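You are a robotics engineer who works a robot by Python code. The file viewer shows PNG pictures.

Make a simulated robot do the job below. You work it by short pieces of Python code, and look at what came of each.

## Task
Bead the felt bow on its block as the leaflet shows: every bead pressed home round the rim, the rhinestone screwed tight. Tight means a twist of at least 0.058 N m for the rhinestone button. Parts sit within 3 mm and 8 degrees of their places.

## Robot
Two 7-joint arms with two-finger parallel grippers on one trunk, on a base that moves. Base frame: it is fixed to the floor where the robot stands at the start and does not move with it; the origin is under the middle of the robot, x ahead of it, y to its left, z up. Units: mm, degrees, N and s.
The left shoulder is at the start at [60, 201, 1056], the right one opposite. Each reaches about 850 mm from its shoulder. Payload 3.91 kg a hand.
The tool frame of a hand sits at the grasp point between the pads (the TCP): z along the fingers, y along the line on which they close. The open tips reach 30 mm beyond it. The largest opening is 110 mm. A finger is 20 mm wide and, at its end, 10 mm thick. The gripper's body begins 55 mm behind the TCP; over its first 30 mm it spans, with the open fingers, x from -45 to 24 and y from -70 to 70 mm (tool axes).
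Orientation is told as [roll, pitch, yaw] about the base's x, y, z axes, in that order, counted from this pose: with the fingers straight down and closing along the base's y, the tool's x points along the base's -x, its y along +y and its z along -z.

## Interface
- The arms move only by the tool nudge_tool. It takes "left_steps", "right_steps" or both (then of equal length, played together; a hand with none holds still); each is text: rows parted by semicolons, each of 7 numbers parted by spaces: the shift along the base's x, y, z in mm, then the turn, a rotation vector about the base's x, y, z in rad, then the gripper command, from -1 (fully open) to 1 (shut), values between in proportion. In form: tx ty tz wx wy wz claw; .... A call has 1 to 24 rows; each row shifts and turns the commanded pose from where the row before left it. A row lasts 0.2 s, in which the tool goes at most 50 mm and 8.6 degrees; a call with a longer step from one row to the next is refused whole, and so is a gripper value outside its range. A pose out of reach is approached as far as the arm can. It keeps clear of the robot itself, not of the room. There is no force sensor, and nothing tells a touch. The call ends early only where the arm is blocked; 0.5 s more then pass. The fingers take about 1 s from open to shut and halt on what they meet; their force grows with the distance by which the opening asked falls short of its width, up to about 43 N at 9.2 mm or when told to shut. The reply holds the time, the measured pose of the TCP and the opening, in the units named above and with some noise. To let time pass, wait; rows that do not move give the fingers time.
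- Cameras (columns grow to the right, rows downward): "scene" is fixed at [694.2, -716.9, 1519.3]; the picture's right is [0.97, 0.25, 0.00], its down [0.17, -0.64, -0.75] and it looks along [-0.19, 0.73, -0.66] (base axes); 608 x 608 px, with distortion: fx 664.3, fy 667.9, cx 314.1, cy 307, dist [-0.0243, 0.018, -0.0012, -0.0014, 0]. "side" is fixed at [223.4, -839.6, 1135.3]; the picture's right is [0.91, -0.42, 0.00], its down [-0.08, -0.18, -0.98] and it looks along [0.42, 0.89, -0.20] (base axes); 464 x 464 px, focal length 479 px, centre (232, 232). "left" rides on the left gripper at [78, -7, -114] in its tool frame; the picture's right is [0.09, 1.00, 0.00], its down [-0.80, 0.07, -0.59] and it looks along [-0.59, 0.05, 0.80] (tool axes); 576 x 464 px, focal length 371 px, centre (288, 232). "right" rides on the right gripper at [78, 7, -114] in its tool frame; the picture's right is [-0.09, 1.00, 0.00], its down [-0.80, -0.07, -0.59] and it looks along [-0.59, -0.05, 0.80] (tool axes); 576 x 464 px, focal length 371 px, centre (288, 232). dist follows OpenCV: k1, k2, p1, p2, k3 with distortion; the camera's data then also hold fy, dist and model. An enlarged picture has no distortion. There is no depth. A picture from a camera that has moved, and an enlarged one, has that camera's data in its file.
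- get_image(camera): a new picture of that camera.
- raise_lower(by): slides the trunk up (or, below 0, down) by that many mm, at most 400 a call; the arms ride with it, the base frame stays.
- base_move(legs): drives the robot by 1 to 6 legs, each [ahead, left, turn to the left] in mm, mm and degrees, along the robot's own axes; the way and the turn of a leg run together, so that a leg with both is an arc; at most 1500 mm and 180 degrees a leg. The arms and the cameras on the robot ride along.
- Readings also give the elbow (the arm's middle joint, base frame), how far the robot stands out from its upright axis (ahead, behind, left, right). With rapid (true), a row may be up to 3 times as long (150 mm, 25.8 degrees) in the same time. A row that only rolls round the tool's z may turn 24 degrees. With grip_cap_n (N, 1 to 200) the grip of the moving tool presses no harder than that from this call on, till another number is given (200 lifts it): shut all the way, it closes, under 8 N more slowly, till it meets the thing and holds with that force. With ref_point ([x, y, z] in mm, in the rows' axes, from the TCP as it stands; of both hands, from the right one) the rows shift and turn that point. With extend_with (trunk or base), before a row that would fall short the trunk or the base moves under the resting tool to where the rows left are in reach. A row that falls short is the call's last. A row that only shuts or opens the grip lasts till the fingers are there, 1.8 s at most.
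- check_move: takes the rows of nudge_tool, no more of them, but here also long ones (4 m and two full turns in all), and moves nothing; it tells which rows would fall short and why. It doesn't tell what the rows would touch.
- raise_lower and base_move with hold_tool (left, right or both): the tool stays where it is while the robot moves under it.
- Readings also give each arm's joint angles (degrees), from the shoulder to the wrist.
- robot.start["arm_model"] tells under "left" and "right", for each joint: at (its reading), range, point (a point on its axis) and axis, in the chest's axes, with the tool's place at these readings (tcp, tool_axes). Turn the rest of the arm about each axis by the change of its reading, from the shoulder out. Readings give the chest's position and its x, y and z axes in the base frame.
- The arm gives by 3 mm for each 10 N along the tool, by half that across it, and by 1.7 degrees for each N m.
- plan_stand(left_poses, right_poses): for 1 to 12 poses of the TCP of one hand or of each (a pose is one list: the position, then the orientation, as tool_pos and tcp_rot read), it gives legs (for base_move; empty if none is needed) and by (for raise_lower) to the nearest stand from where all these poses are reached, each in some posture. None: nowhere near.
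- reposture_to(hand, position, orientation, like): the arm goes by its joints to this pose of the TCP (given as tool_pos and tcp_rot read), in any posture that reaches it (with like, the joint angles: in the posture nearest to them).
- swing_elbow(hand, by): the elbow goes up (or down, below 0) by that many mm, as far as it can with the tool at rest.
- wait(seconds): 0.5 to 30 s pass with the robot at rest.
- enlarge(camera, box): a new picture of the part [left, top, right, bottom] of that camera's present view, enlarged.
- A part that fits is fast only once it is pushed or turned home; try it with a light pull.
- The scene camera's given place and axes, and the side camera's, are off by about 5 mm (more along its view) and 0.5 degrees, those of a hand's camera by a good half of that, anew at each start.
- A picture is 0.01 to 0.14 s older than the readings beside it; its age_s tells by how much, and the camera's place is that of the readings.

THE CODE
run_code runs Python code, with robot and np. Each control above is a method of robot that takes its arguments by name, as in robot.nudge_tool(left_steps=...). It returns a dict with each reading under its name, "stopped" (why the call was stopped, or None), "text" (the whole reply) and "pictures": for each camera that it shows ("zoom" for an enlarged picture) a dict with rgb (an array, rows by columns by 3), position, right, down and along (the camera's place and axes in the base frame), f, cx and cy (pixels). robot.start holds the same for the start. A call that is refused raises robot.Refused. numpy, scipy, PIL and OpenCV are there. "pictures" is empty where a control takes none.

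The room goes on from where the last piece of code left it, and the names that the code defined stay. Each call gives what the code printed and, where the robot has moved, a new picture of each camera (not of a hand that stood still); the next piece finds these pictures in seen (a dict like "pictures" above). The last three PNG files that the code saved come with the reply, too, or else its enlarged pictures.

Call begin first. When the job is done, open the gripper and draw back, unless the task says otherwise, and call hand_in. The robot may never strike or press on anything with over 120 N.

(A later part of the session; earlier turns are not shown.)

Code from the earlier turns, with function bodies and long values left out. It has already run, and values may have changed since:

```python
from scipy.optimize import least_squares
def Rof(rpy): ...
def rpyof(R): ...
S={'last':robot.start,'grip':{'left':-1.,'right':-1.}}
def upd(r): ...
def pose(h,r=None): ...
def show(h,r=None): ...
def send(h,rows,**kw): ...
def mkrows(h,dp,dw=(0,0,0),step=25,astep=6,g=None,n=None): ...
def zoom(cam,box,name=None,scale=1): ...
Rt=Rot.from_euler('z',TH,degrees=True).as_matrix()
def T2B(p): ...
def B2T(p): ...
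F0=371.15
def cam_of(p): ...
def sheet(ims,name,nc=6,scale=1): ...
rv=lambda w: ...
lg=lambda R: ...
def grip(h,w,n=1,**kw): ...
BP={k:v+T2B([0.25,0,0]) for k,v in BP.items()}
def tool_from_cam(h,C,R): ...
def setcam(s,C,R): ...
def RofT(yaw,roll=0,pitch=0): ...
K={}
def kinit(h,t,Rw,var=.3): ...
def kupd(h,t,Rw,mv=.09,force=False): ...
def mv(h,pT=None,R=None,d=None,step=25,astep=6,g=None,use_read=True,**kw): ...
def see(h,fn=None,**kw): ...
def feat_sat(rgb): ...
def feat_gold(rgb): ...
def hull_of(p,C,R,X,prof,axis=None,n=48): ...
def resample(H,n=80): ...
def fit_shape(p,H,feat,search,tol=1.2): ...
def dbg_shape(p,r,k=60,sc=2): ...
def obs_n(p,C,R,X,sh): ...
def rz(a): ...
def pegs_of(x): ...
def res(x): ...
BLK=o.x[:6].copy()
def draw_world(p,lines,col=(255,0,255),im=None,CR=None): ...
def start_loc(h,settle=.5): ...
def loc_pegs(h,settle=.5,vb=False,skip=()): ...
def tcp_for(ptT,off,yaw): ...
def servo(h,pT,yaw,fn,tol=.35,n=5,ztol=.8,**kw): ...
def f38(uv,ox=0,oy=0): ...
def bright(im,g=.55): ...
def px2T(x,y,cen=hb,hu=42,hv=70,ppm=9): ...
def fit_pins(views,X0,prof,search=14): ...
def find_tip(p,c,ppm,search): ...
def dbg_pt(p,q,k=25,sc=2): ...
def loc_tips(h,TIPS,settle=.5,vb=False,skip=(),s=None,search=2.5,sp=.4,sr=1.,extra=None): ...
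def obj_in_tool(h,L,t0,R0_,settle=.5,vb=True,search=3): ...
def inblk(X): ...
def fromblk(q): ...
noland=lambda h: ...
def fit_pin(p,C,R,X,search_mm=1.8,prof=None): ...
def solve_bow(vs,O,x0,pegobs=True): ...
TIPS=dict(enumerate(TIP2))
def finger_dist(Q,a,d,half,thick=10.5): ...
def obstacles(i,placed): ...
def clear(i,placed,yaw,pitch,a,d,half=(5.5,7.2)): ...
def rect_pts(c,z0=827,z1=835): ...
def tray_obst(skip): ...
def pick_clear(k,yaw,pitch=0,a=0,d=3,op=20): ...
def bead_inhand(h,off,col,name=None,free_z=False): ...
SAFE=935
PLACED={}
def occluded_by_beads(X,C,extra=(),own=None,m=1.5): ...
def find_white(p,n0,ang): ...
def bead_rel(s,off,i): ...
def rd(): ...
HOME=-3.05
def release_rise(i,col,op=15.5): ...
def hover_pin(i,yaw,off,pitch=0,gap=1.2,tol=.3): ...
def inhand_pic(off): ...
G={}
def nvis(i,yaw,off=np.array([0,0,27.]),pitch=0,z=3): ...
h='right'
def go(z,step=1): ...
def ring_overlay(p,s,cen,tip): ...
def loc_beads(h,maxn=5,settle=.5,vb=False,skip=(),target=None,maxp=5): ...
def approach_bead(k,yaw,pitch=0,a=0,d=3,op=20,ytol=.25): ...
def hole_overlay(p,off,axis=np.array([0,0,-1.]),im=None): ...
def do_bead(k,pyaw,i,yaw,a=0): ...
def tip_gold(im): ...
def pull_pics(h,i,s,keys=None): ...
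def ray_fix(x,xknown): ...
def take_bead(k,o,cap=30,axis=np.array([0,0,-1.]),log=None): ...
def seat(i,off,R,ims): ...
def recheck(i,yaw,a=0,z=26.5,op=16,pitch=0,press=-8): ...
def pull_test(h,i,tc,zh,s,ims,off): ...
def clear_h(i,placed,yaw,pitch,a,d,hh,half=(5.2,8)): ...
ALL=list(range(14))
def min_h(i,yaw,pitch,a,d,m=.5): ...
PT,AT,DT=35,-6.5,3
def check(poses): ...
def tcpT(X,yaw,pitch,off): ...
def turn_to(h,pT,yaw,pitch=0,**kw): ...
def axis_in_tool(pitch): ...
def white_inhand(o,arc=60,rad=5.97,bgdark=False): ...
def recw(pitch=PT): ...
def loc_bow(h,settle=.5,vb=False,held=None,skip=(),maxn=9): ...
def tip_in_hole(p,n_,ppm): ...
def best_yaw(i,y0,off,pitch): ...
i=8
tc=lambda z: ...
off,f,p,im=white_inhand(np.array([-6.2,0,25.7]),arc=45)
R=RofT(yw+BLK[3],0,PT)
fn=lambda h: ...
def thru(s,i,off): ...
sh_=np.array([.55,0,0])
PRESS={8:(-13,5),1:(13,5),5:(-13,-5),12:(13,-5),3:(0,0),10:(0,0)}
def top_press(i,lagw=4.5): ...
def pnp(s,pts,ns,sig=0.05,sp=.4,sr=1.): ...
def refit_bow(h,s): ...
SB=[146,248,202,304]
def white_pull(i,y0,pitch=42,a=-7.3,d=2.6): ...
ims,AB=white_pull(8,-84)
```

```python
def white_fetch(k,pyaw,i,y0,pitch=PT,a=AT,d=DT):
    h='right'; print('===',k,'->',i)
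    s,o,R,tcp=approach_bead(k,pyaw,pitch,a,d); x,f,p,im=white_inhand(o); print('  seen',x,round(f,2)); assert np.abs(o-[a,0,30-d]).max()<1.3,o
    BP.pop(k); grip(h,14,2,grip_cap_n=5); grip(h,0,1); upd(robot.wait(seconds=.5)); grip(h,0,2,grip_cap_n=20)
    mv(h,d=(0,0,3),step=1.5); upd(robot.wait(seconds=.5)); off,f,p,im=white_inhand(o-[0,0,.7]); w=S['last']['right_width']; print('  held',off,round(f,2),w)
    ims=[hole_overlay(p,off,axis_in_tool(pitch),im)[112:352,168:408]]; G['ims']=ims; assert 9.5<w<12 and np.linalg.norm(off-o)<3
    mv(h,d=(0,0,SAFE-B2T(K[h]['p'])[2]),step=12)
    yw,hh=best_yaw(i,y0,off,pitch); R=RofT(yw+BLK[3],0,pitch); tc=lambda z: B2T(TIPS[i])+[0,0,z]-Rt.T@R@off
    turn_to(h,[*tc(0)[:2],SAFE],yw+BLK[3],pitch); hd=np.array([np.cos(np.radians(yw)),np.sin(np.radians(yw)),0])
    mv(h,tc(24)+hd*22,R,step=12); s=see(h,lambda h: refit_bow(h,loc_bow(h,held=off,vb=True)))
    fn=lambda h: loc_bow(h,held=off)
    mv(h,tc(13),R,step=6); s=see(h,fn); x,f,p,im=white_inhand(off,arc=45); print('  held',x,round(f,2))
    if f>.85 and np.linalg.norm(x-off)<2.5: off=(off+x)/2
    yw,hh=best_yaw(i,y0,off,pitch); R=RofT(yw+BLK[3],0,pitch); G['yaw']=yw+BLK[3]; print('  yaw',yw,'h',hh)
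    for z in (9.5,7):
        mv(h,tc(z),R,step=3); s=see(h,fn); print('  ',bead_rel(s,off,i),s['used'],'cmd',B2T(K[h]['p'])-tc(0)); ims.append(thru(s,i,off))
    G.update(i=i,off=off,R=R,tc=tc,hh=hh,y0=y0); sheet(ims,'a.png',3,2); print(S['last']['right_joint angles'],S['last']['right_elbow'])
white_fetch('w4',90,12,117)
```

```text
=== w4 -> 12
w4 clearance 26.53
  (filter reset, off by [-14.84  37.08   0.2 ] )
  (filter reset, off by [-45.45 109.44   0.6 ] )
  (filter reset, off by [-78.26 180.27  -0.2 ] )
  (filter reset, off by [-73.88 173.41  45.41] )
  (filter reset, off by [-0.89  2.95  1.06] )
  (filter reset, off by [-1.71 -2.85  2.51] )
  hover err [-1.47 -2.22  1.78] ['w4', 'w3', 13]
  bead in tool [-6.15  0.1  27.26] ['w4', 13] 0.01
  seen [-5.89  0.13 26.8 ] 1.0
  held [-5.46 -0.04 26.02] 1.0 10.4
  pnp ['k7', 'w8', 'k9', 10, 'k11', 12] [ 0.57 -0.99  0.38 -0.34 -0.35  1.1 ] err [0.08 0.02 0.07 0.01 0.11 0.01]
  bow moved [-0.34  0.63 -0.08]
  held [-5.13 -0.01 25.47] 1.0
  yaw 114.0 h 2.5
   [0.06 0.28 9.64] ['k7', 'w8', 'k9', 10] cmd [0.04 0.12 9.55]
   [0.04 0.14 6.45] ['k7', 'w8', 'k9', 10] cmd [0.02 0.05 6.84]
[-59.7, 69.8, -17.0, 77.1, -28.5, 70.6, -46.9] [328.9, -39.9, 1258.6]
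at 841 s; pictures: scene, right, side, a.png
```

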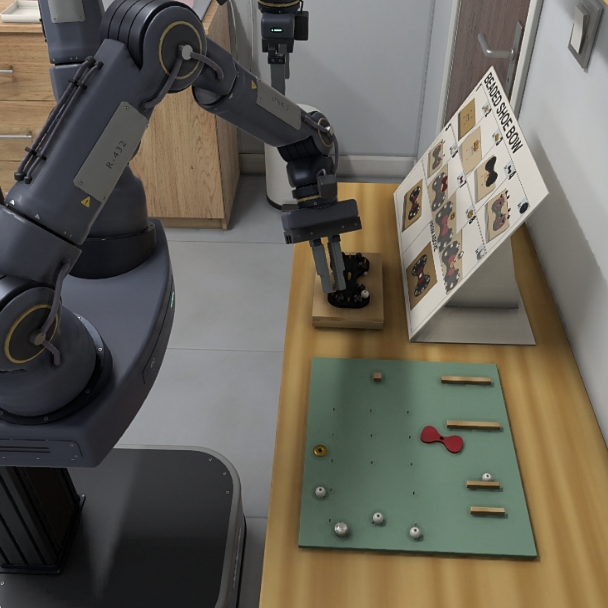

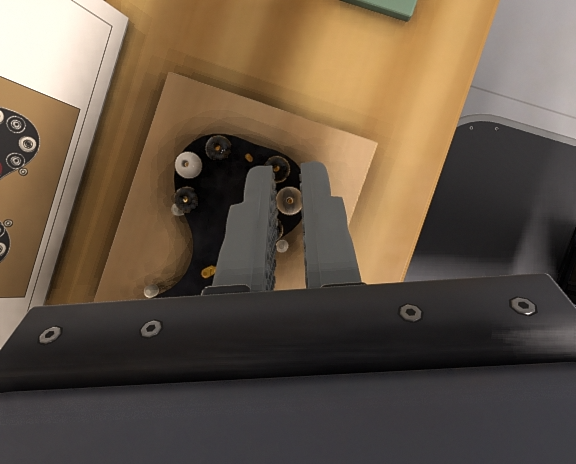

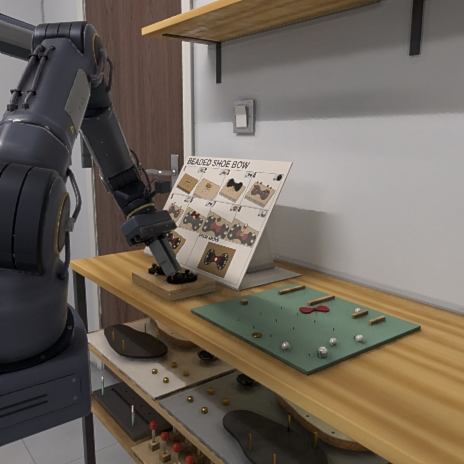

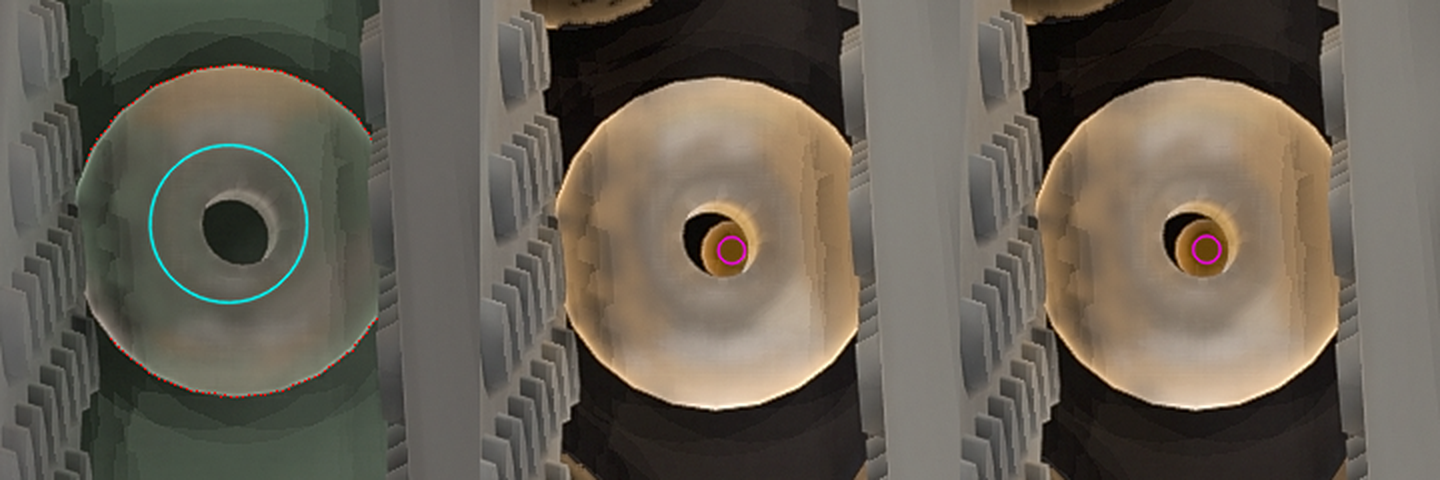

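```python
def mv(h,pT=None,R=None,d=None,step=25,astep=6,g=None,use_read=True,**kw):
    k=K[h]; dp=T2B(d) if d is not None else (np.zeros(3) if pT is None else T2B(pT)-k['p'])
    if R is not None and np.isscalar(R): R=RofT(R)
    dw=np.zeros(3) if R is None else lg(R@k['R'].T)
    r=send(h,mkrows(h,dp,dw,step,astep,g),**kw)
    k['p']=k['p']+dp; k['R']=rv(dw)@k['R']; k['var']+=(.004*np.linalg.norm(dp))**2+(.4*np.linalg.norm(dw))**2+.003
    tp,te=pose(h); ang=np.degrees(np.linalg.norm(lg(Rof(te)@k['R'].T)))
    if r['stopped'] or np.linalg.norm(tp-k['p'])>9 or ang>4:
        print(r['text'][:400]); kinit(h,tp,Rof(te),.5); G.pop('yaw',None); raise RuntimeError('stopped or short: '+str(r['stopped']))
    if use_read and (np.linalg.norm(dp)>60 or np.linalg.norm(dw)>.3): kupd(h,tp,Rof(te),.6)
    return r
def turn_to(h,pT,yaw,pitch=0,**kw):
    """travel and turn; for a large turn the hand goes upright first and tilts last"""
    _,q0,y0=rpyof(Rt.T@K[h]['R']); p0=B2T(K[h]['p'])
    if 'yaw' in G and abs((G['yaw']-y0+180)%360-180)<8: y0+=360*round((G['yaw']-y0)/360)
    if abs(yaw-y0)<45 and np.linalg.norm(np.array(pT)-p0)<150: mv(h,pT,RofT(yaw,0,pitch),step=30,astep=8,**kw); G['yaw']=yaw; return
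    if abs(q0)>3: mv(h,p0,RofT(y0),astep=8,**kw)
    n=max(1,int(np.ceil(abs(yaw-y0)/90)))
    for i in range(1,n+1): mv(h,p0+(np.array(pT)-p0)*i/n,RofT(y0+(yaw-y0)*i/n),step=30,astep=8,**kw); G['yaw']=y0+(yaw-y0)*i/n
    if abs(pitch)>0: mv(h,pT,RofT(yaw,0,pitch),astep=8,**kw)
def white_finish(right,down,ypull):
    h='right'; i,off,R,tc,hh=[G[k] for k in('i','off','R','tc','hh')]; ims=[]
    ey=(Rt.T@R)[:,1]; hd=np.array([ey[1],-ey[0],0]); sh_=ey*right+hd*down; fn=lambda h: loc_bow(h,held=off)
    for z in (7.8,3,max(HOME+hh,-.3)):
        mv(h,tc(z)+sh_,R,step=1); s=fn(h); e=bead_rel(s,off,i); print('  z',z,e,s['used'],'read',round(rd()[2]-tc(0)[2],1)); ims.append(thru(s,i,off))
        if e[2]-z>1.5: sheet(ims,'a.png',4,1.5); raise RuntimeError('held up')
    grip(h,15,2); upd(robot.wait(seconds=1)); s=loc_bow(h,skip=(i,)); ims.append(thru(s,i,off))
    PLACED[i]=('w',TIPS[i]+[0,0,HOME]); mv(h,d=(0,0,14),step=4); mv(h,d=(0,0,25),step=12)
    s=loc_bow(h); print('  seen on its pin:','w%d'%i in s['used'],round(s['err'],2)); sheet(ims,'a.png',4,1.5); assert 'w%d'%i in s['used']
    im2=top_press(i); im3,AB=white_pull(i,ypull); sheet(ims+im3,'a.png',4,1.4); sheet(AB,'b.png',2,1.4)
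white_finish(.6,-.1,108)
```

```text
z 7.8 [-1.12  0.    8.04] ['k7', 'w8', 'k9', 10] read 8.1
  z 3 [-0.51 -0.34  2.58] ['k7', 'w8', 'k9', 10] read 2.3
  z -0.3 [-0.26 -0.22 -0.02] ['k7', 'w8', 'k9', 10] read 0.6
  seen on its pin: False 0.16
Traceback (most recent call last):
  File "code73", line 32, in <module>
    white_finish(.6,-.1,108)
    ~~~~~~~~~~~~^^^^^^^^^^^^
  File "code73", line 30, in white_finish
    s=loc_bow(h); print('  seen on its pin:','w%d'%i in s['used'],round(s['err'],2)); sheet(ims,'a.png',4,1.5); assert 'w%d'%i in s['used']
                                                                                                                       ^^^^^^^^^^^^^^^^^^^^
AssertionError
at 850 s; pictures: scene, right, side, a.png
```

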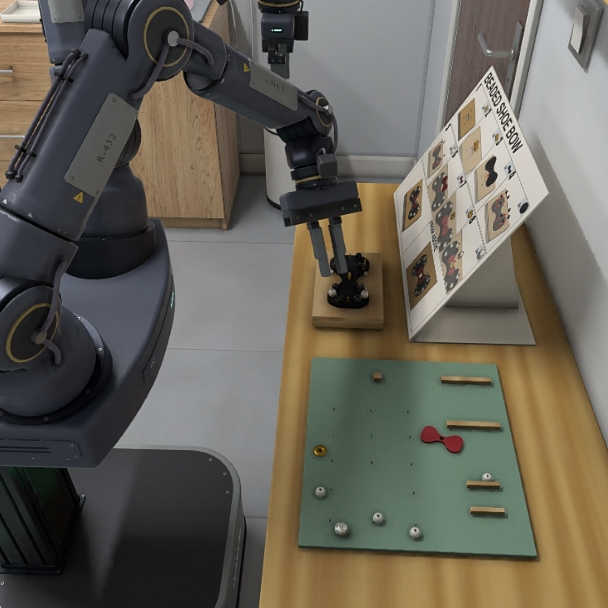

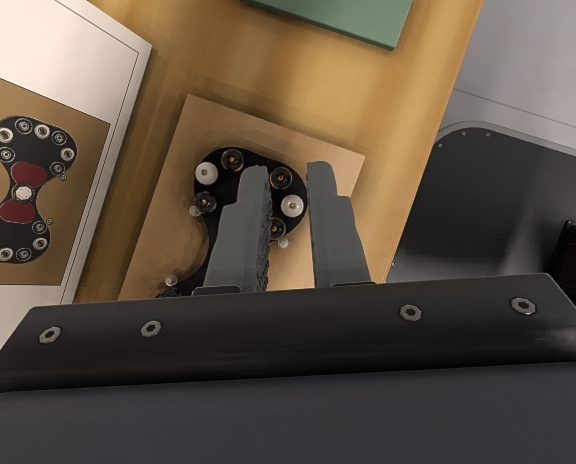

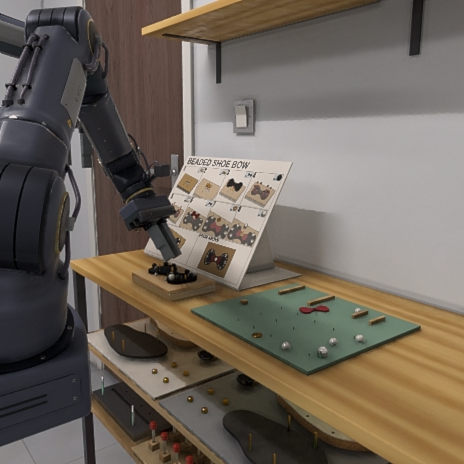

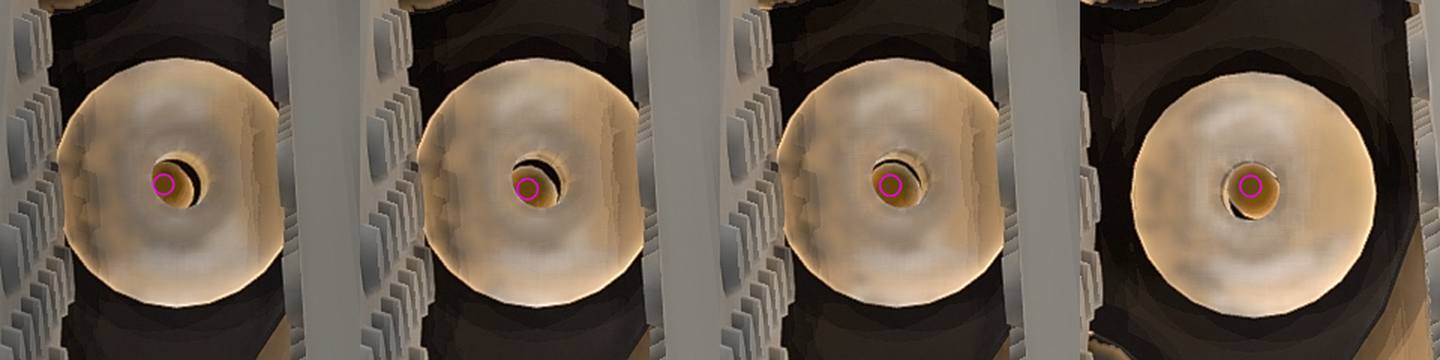

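```python
def white_finish(right,down,ypull):
    h='right'; i,off,R,tc,hh=[G[k] for k in('i','off','R','tc','hh')]; ims=[]
    ey=(Rt.T@R)[:,1]; hd=np.array([ey[1],-ey[0],0]); sh_=ey*right+hd*down; fn=lambda h: loc_bow(h,held=off)
    for z in (7.8,3,max(HOME+hh,-.3)):
        mv(h,tc(z)+sh_,R,step=1); s=fn(h); e=bead_rel(s,off,i); print('  z',z,e,s['used'],'read',round(rd()[2]-tc(0)[2],1)); ims.append(thru(s,i,off))
        if e[2]-z>1.5: sheet(ims,'a.png',4,1.5); raise RuntimeError('held up')
    grip(h,15,2); upd(robot.wait(seconds=1)); s=loc_bow(h,skip=(i,)); ims.append(thru(s,i,off))
    x,f,p,im=white_inhand(s['Rw'].T@(TIPS[i]+[0,0,HOME]-s['t']),arc=50); e=bead_rel(s,x,i); print('  after letting go',e,round(f,2)); sheet(ims,'a.png',4,1.4)
    PLACED[i]=('w',TIPS[i]+[0,0,HOME]); mv(h,d=(0,0,14),step=4); mv(h,d=(0,0,25),step=12); assert np.hypot(*e[:2])<1 and e[2]<0
    im2=top_press(i); im3,AB=white_pull(i,ypull); sheet(ims+im3,'c.png',4,1.2); sheet(AB,'b.png',2,1.3)
im2=top_press(12); im3,AB=white_pull(12,108); sheet(AB,'b.png',2,1.3)
white_fetch('w3',-90,1,-63)
```

```text
=== press 12
  pnp [1, 3, 5] [-0.19 -0.39  0.5   0.09 -0.41  6.03] err [0.03 0.02 0.05]
  bow moved [ 0.38 -0.06 -0.36]
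   [-0.28  0.16  3.07] [3, 5]
   z -2 [-0.57 -0.22 -1.73] lag 0.3 [3, 5] read -1.1
   z -4.5 [-0.4  -0.29 -2.93] lag 1.6 [3, 5] read -2.5
   z -7.55 [-0.18  0.03 -3.63] lag 3.9 [3, 5] read -2.7
=== pull 12 yaw 108.0 clearance 1.07
  bow moved [-0.17 -0.    0.21]
   [-1.01  0.19  5.57] ['k7', 'w8', 'w12']
   [ 0.16 -0.    1.42] ['k7', 'w8', 'w12']
   [-0.02 -0.28 -2.91] ['w8', 'w12']
   width 10.5 hand rose 2.8
=== w3 -> 1
w3 clearance 5.32
  hover err [-0.22  0.46 -0.57] ['w3', 'w2', 'w1', 13, 12, 4, 3, 2]
  bead in tool [-6.37 -0.05 26.66] ['w3', 'w2', 'w1', 13, 12, 4, 3] 0.12
  seen [-6.24 -0.01 26.49] 1.0
  held [-5.69 -0.02 26.34] 0.97 10.4
  (filter reset, off by [1.23 3.54 0.87] )
  pnp [1, 'k2', 3, 'k4', 5, 'k6'] [-0.46 -1.02 -0.15 -0.33  0.17  6.52] err [0.   0.08 0.01 0.02 0.01 0.01]
  bow moved [ 0.19  0.88 -0.37]
  held [-5.41  0.01 25.92] 0.99
  yaw -67.5 h 2.0
   [0.17 0.04 9.78] [3, 'k4', 5, 'k6'] cmd [0.06 0.03 9.6 ]
   [-0.08  0.66  6.65] [3, 'k4', 5, 'k6'] cmd [0.03 0.14 6.88]
[-41.9, 68.4, -28.9, 71.5, 52.7, 61.4, 66.8] [411.2, -84.9, 1242.2]
at 919 s; pictures: scene, right, side, b.png, a.png
```

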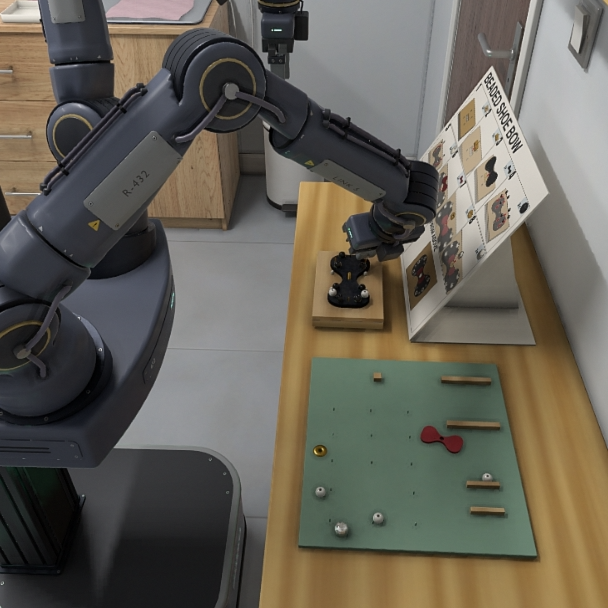

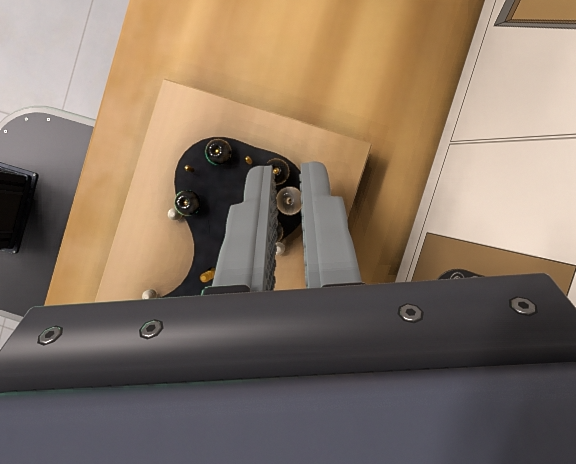

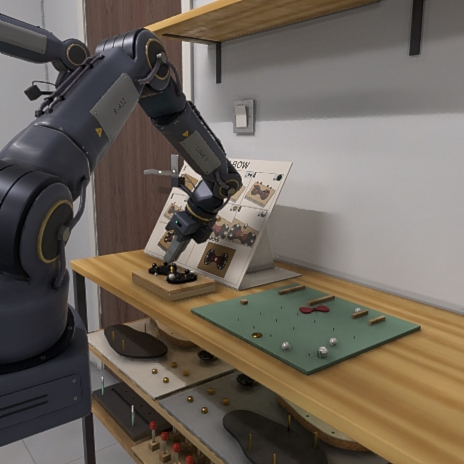

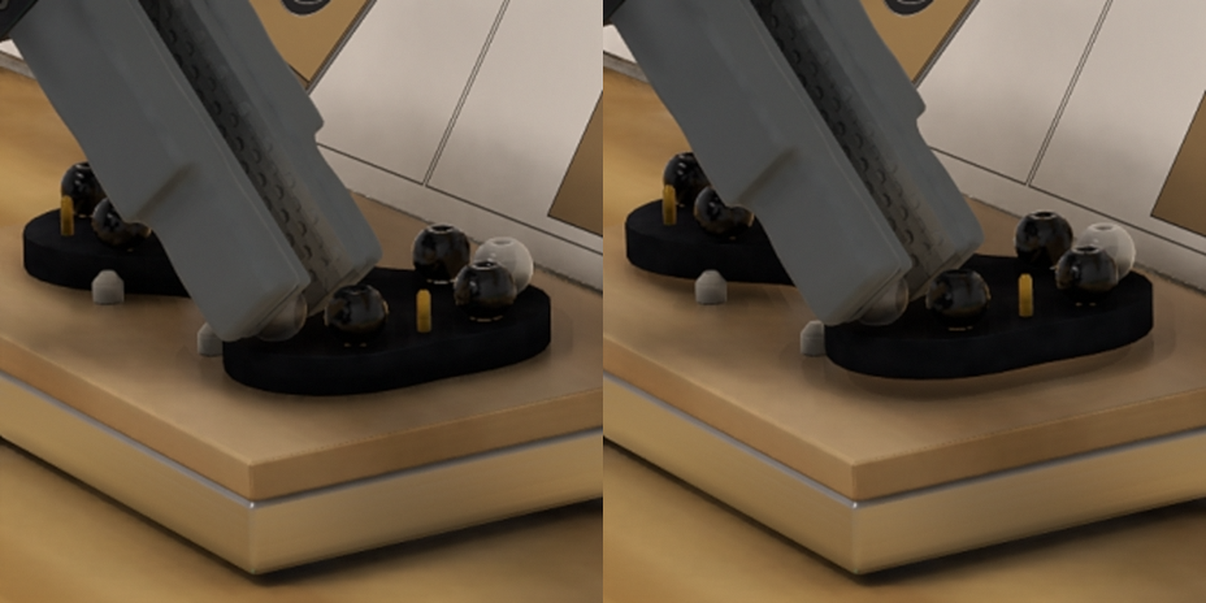

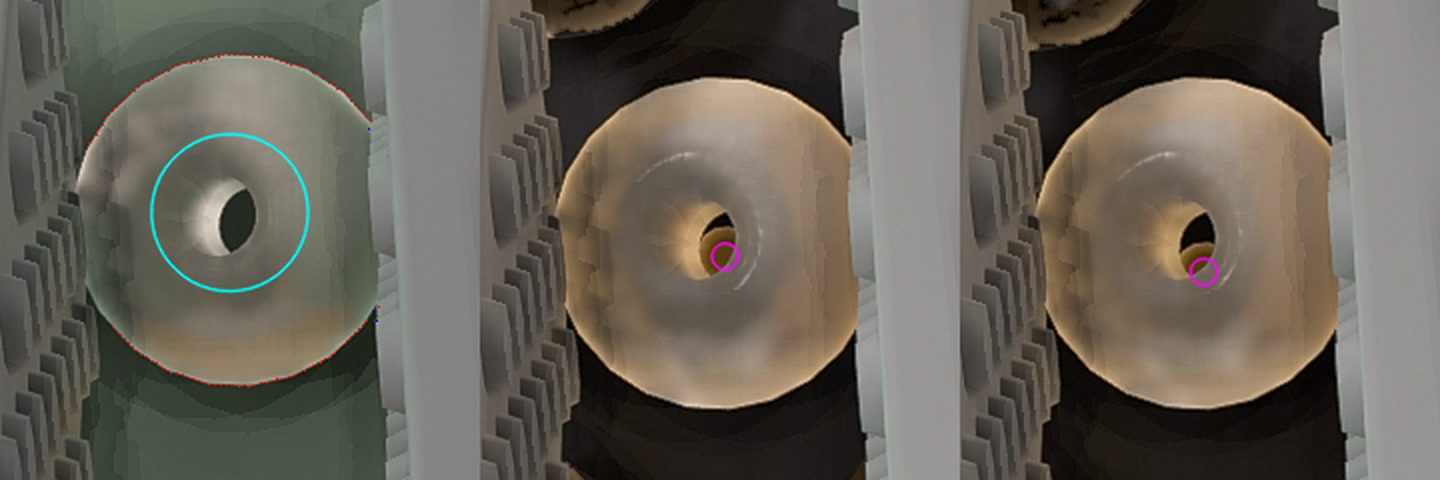

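```python
white_finish(-.5,0,-72)
```

```text
z 7.8 [-0.26  0.25  7.4 ] [3, 'k4', 5, 'k6'] read 7.1
  z 3 [-0.65 -0.29  3.  ] [3, 'k4', 5, 'k6'] read 4.2
  z -0.3 [-0.27  0.02 -0.65] [3, 'k4', 5, 'k6'] read -2.3
  after letting go [ 0.27 -0.03 -2.28] 1.0
=== press 1
  pnp ['w1', 'k2', 3, 'k4', 5, 'k6', 'w8', 10] [-0.4  -0.37  0.08 -0.84  0.55  5.87] err [0.36 0.07 0.03 0.15 0.01 0.14 0.01 0.02]
  bow moved [ 0.17  0.06 -0.34]
   [ 0.12 -0.14  3.18] [3, 'k4', 5, 'k6', 'w8', 10]
   z -2 [-0.04  0.01 -1.5 ] lag 0.5 [3, 'k4', 5, 'k6', 'w8', 10] read -0.8
   z -4.5 [-0.34 -0.19 -2.92] lag 1.6 [3, 'k4', 5, 'k6', 'w8', 10] read -3.2
   z -7.55 [-0.3  -0.16 -3.05] lag 4.5 [3, 'k4', 5, 'k6', 'w8', 10] read -3.3
=== pull 1 yaw -72.0 clearance 1.07
  bow moved [-0.02 -0.08 -0.35]
   [-0.57  0.11  5.51] ['k2', 5, 'k6']
   [ 0.32 -0.42  2.13] ['w1', 5]
   [ 0.14 -0.54 -2.62] ['w1', 'k2', 3, 5]
   width 10.7 hand rose 3.0
at 960 s; pictures: scene, right, side, a.png, c.png, b.png
```

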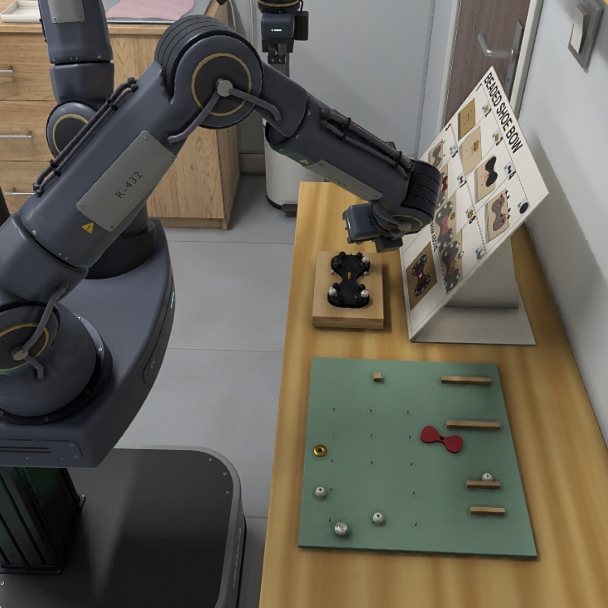

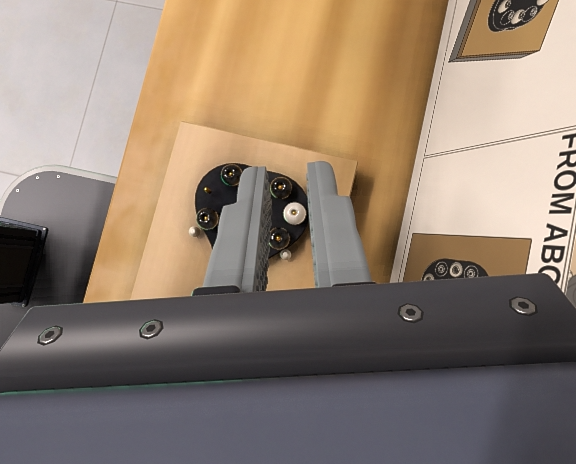

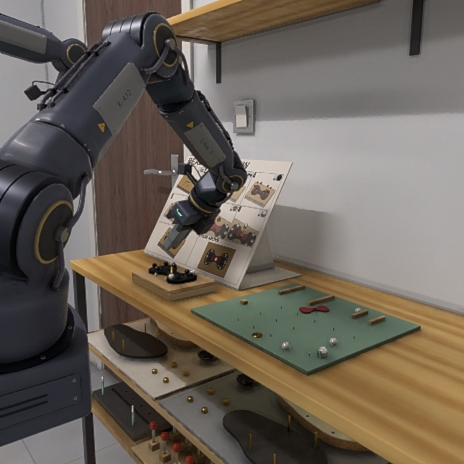

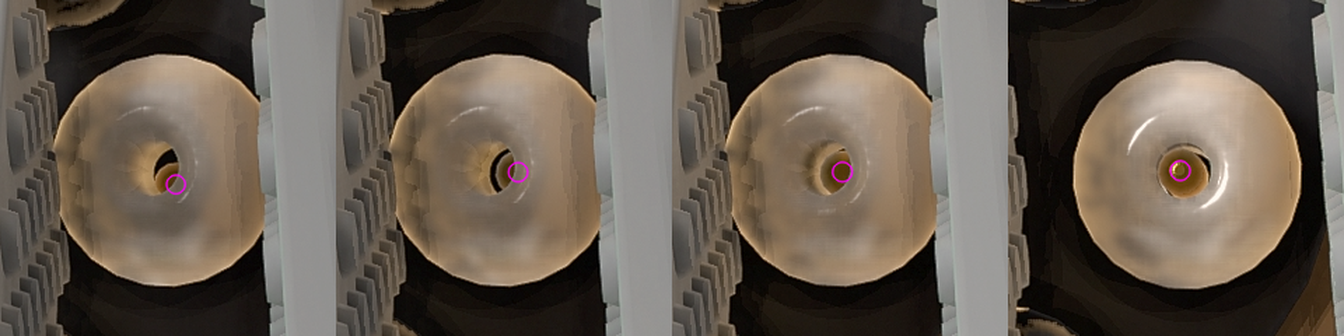

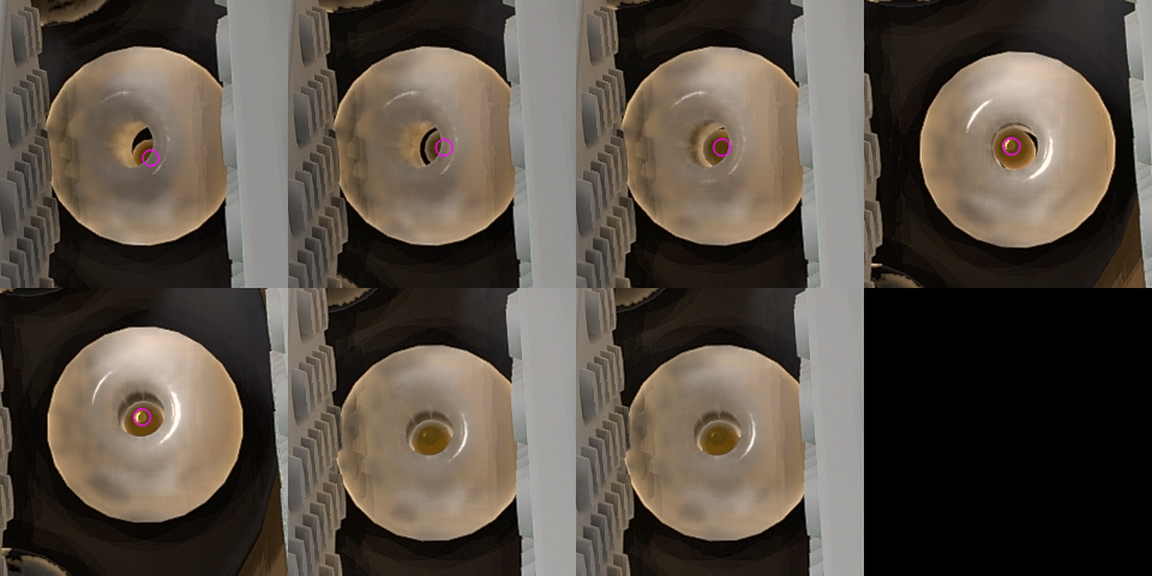

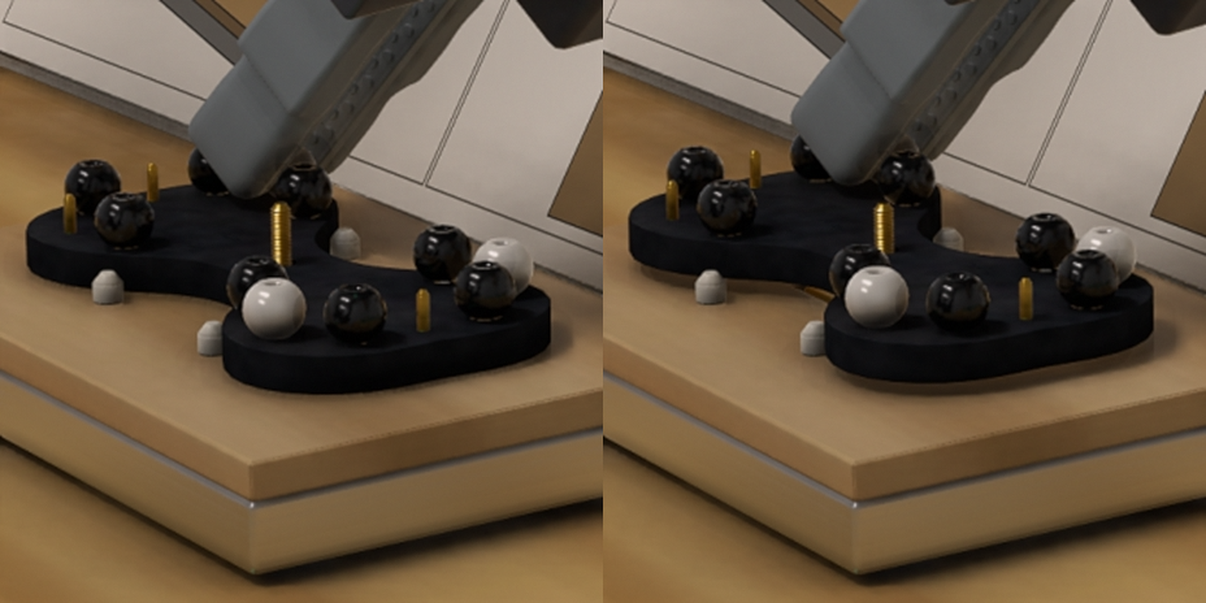

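```python
def turn_to(h,pT,yaw,pitch=0,**kw):
    """travel and turn; for a large turn the hand goes upright first and tilts last"""
    _,q0,y0=rpyof(Rt.T@K[h]['R']); p0=B2T(K[h]['p'])
    if 'yaw' in G and abs((G['yaw']-y0+180)%360-180)<8: y0+=360*round((G['yaw']-y0)/360)
    if abs(yaw-y0)<45 and np.linalg.norm(np.array(pT)-p0)<150: mv(h,pT,RofT(yaw,0,pitch),step=30,astep=8,**kw); G['yaw']=yaw; return
    if abs(q0)>3: y0=max(y0,-95); mv(h,p0,RofT(y0),astep=8,**kw)
    y1=max(yaw,-95) if pitch else yaw; n=max(1,int(np.ceil(abs(y1-y0)/90)))
    for i in range(1,n+1): mv(h,p0+(np.array(pT)-p0)*i/n,RofT(y0+(y1-y0)*i/n),step=30,astep=8,**kw); G['yaw']=y0+(y1-y0)*i/n
    if pitch: mv(h,pT,RofT(yaw,0,pitch),astep=8,**kw); G['yaw']=yaw
white_fetch('w2',30,5,-117)
```

```text
=== w2 -> 5
w2 clearance 4.57
  hover err [-0.07 -0.7  -0.42] ['w2', 'w1', 4, 3, 2]
  bead in tool [-6.75 -0.38 26.72] ['w2', 'w1', 4, 3, 2] 0.18
  bead in tool [-6.04 -0.01 26.93] ['w2', 'w1', 4, 3, 2] 0.17
  seen [-5.89  0.06 26.64] 0.98
  held [-5.85 -0.01 26.3 ] 0.94 10.8
  (filter reset, off by [-0.02 -0.27  3.1 ] )
  pnp ['k0', 'w1', 'k2', 3, 'k4', 5, 'k7'] [-0.03 -0.    0.73 -0.08 -0.02 -3.39] err [0.08 0.02 0.06 0.03 0.09 0.03 0.09]
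  bow moved [0.04 0.06 0.2 ]
  held [-5.44  0.03 25.87] 1.0
  yaw -114.0 h 2.0
   [-0.06  0.6   8.64] ['k0', 'w1', 'k2'] cmd [-0.05  0.2   9.2 ]
   [-0.28 -0.2   6.79] ['k0', 'w1', 'k2', 3] cmd [-0.11 -0.06  6.94]
[-58.3, 57.4, -28.4, 103.6, 85.1, 21.3, 78.3] [330.2, -91.1, 1308.5]
at 994 s; pictures: scene, right, side, a.png
```

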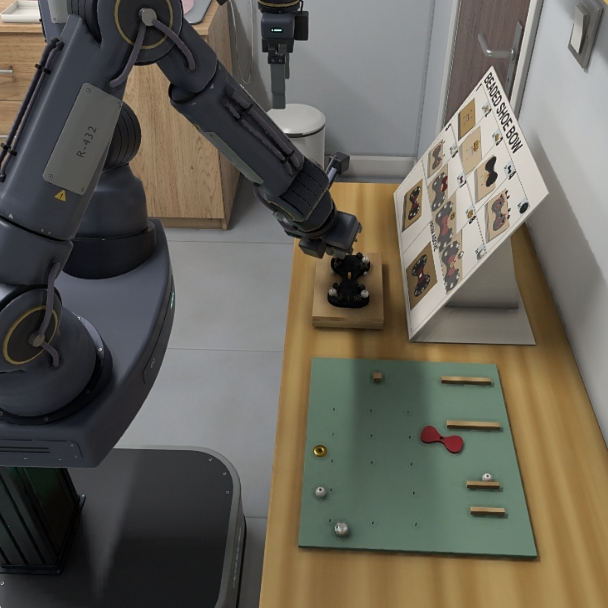

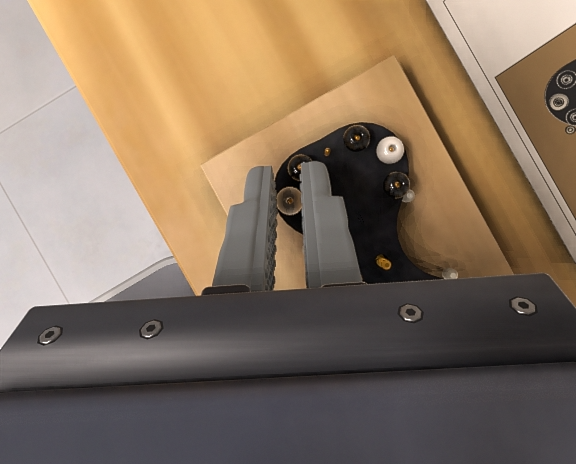

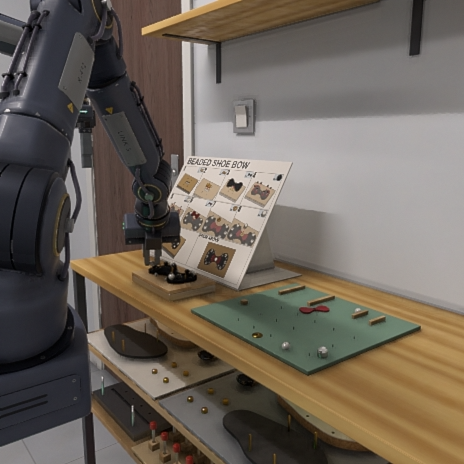

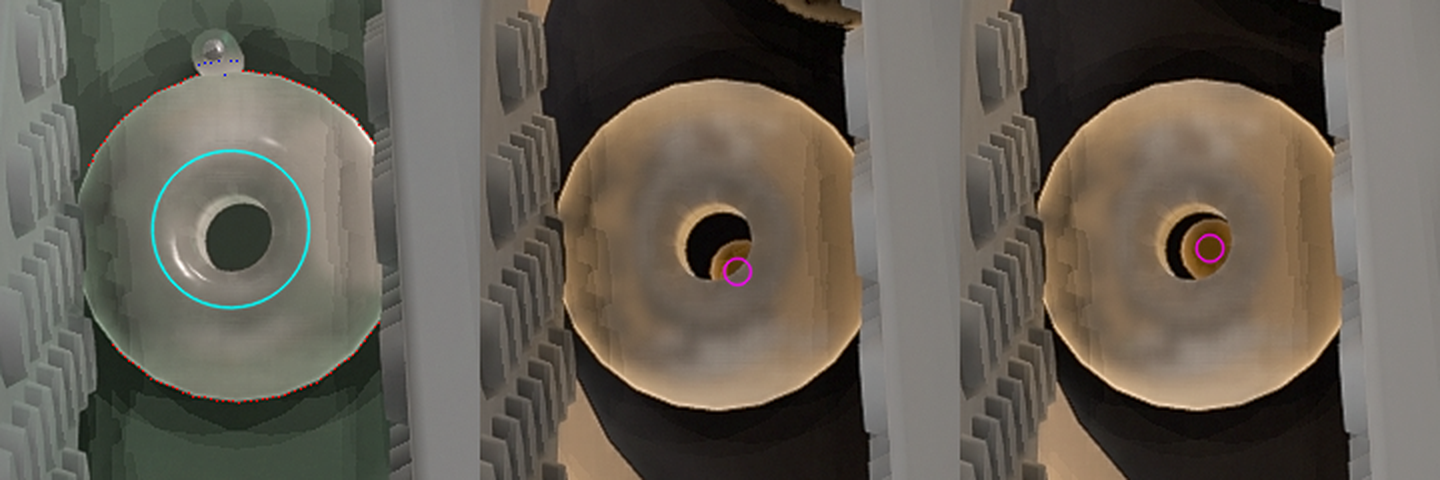

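```python
white_finish(0,0,-108)
```

```text
z 7.8 [-0.59 -0.43  7.88] ['k0', 'w1', 'k2', 3] read 7.2
  z 3 [-0.19 -0.05  2.41] ['k0', 'w1', 'k2', 3] read 2.7
  z -0.3 [-0.26 -0.24 -0.58] ['k0', 'w1', 'k2', 3] read 0.0
  after letting go [ 0.16 -0.23 -1.93] 1.0
=== press 5
  pnp [10, 'w12'] [ 0.33  0.51 -0.02  0.28 -0.38 -5.09] err [0.06 0.06]
   [ 0.7  -0.3   1.85] ['w12']
   z -2 [ 0.19  0.01 -2.12] lag -0.1 ['w12'] read -2.7
   z -4.5 [-0.02 -0.26 -3.27] lag 1.2 ['w12'] read -3.3
   z -7.55 [ 0.12 -0.15 -3.39] lag 4.2 ['w12'] read -3.4
=== pull 5 yaw -108.0 clearance 1.07
  bow moved [-0.08 -0.82  0.31]
   [0.21 0.16 6.22] ['k0', 'w1', 'k2', 'w5']
   [-0.28 -0.22  2.3 ] ['k0', 'w1', 'k2', 'w5']
   [-0.4  -0.57 -2.99] ['k0', 'w1', 'k2', 'w5']
   width 10.9 hand rose 1.2
at 1035 s; pictures: scene, right, side, a.png, c.png, b.png
```

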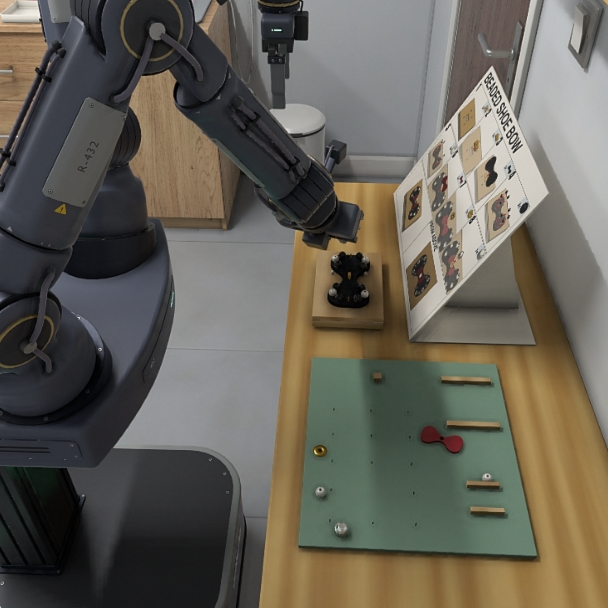

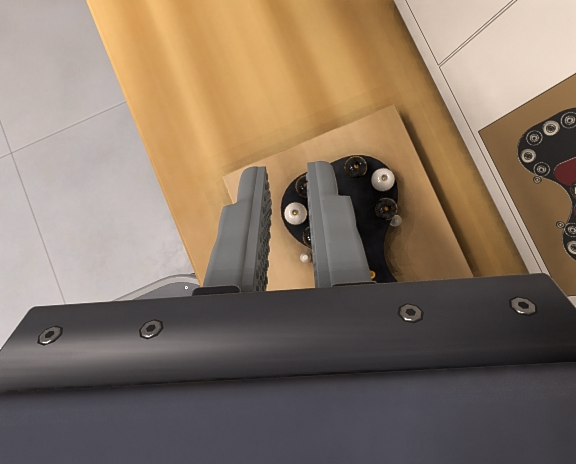

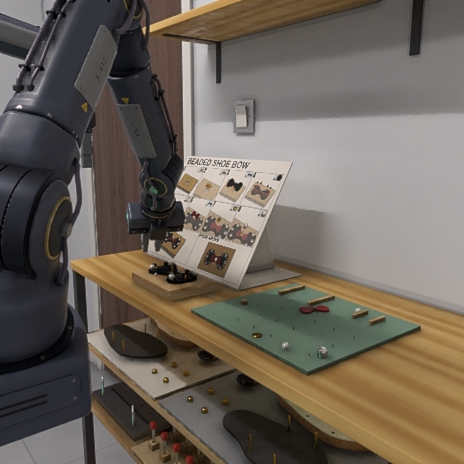

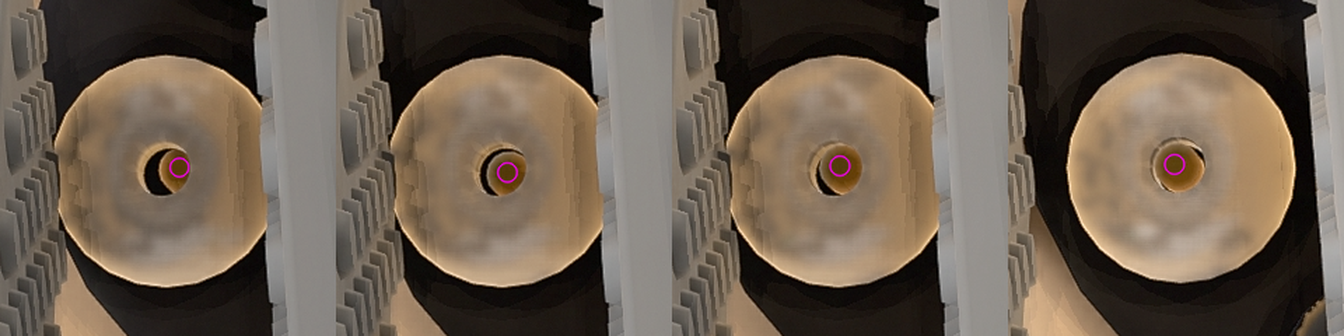

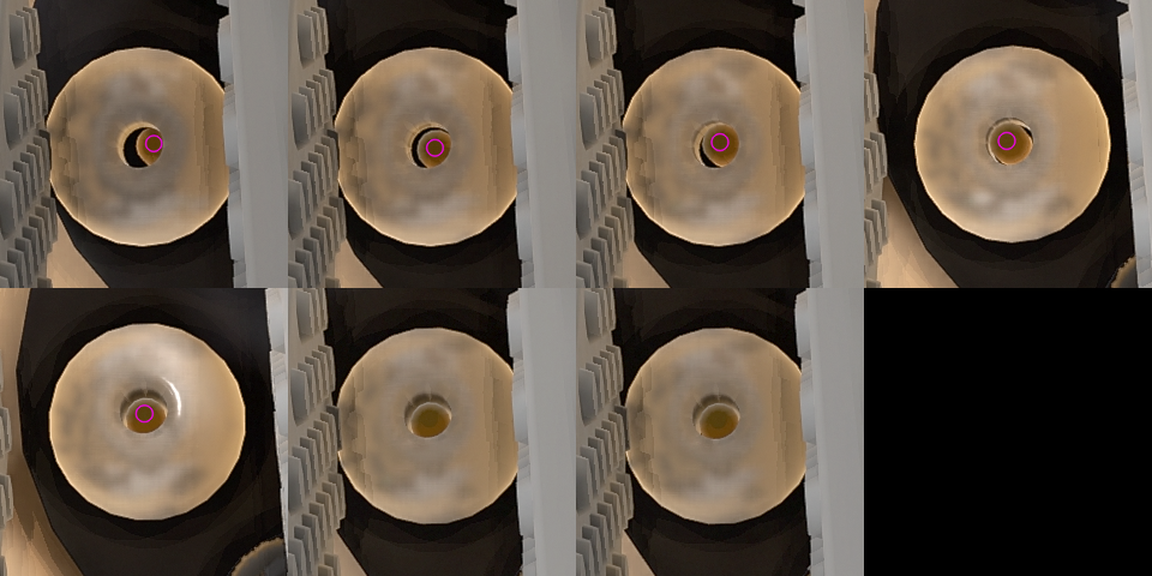

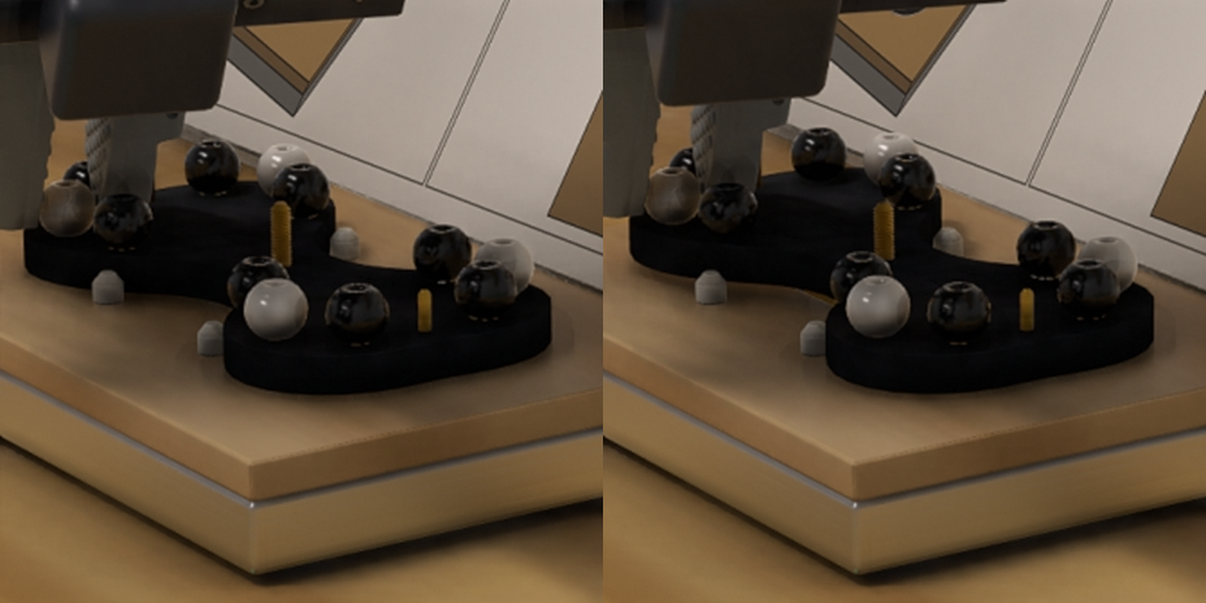

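```python
white_fetch('w1',30,10,183)
```

```text
=== w1 -> 10
w1 clearance 8.53
  hover err [-0.1   0.45  0.05] ['w1', 3, 4]
  bead in tool [-6.87 -1.04 27.27] ['w1', 3, 4] 0.13
  bead in tool [-6.56  0.02 27.32] ['w1', 3, 4] 0.15
  seen [-6.43  0.07 27.15] 1.0
  held [-5.42 -0.02 26.28] 1.0 10.7
  pnp ['w1', 3, 'w5', 'k7', 'w8', 'k9', 10] [-0.66 -0.81  0.21 -0.27  0.09  1.47] err [0.02 0.02 0.05 0.07 0.01 0.11 0.02]
  bow moved [ 0.49  0.51 -0.08]
  held [-4.98  0.01 25.82] 1.0
  yaw 184.5 h 0.0
   [ 0.48 -0.06  9.69] ['w1', 3, 'w5', 'k7', 'w8', 'k9', 'k11'] cmd [ 0.14 -0.04  9.55]
   [0.26 0.64 6.57] ['w1', 3, 'w5', 'k7', 'w8', 'k9', 'k11'] cmd [0.05 0.16 6.88]
[-61.3, 54.3, -23.2, 110.9, -76.7, 18.9, -65.8] [314.3, -103.3, 1326.0]
at 1073 s; pictures: scene, right, side, a.png
```

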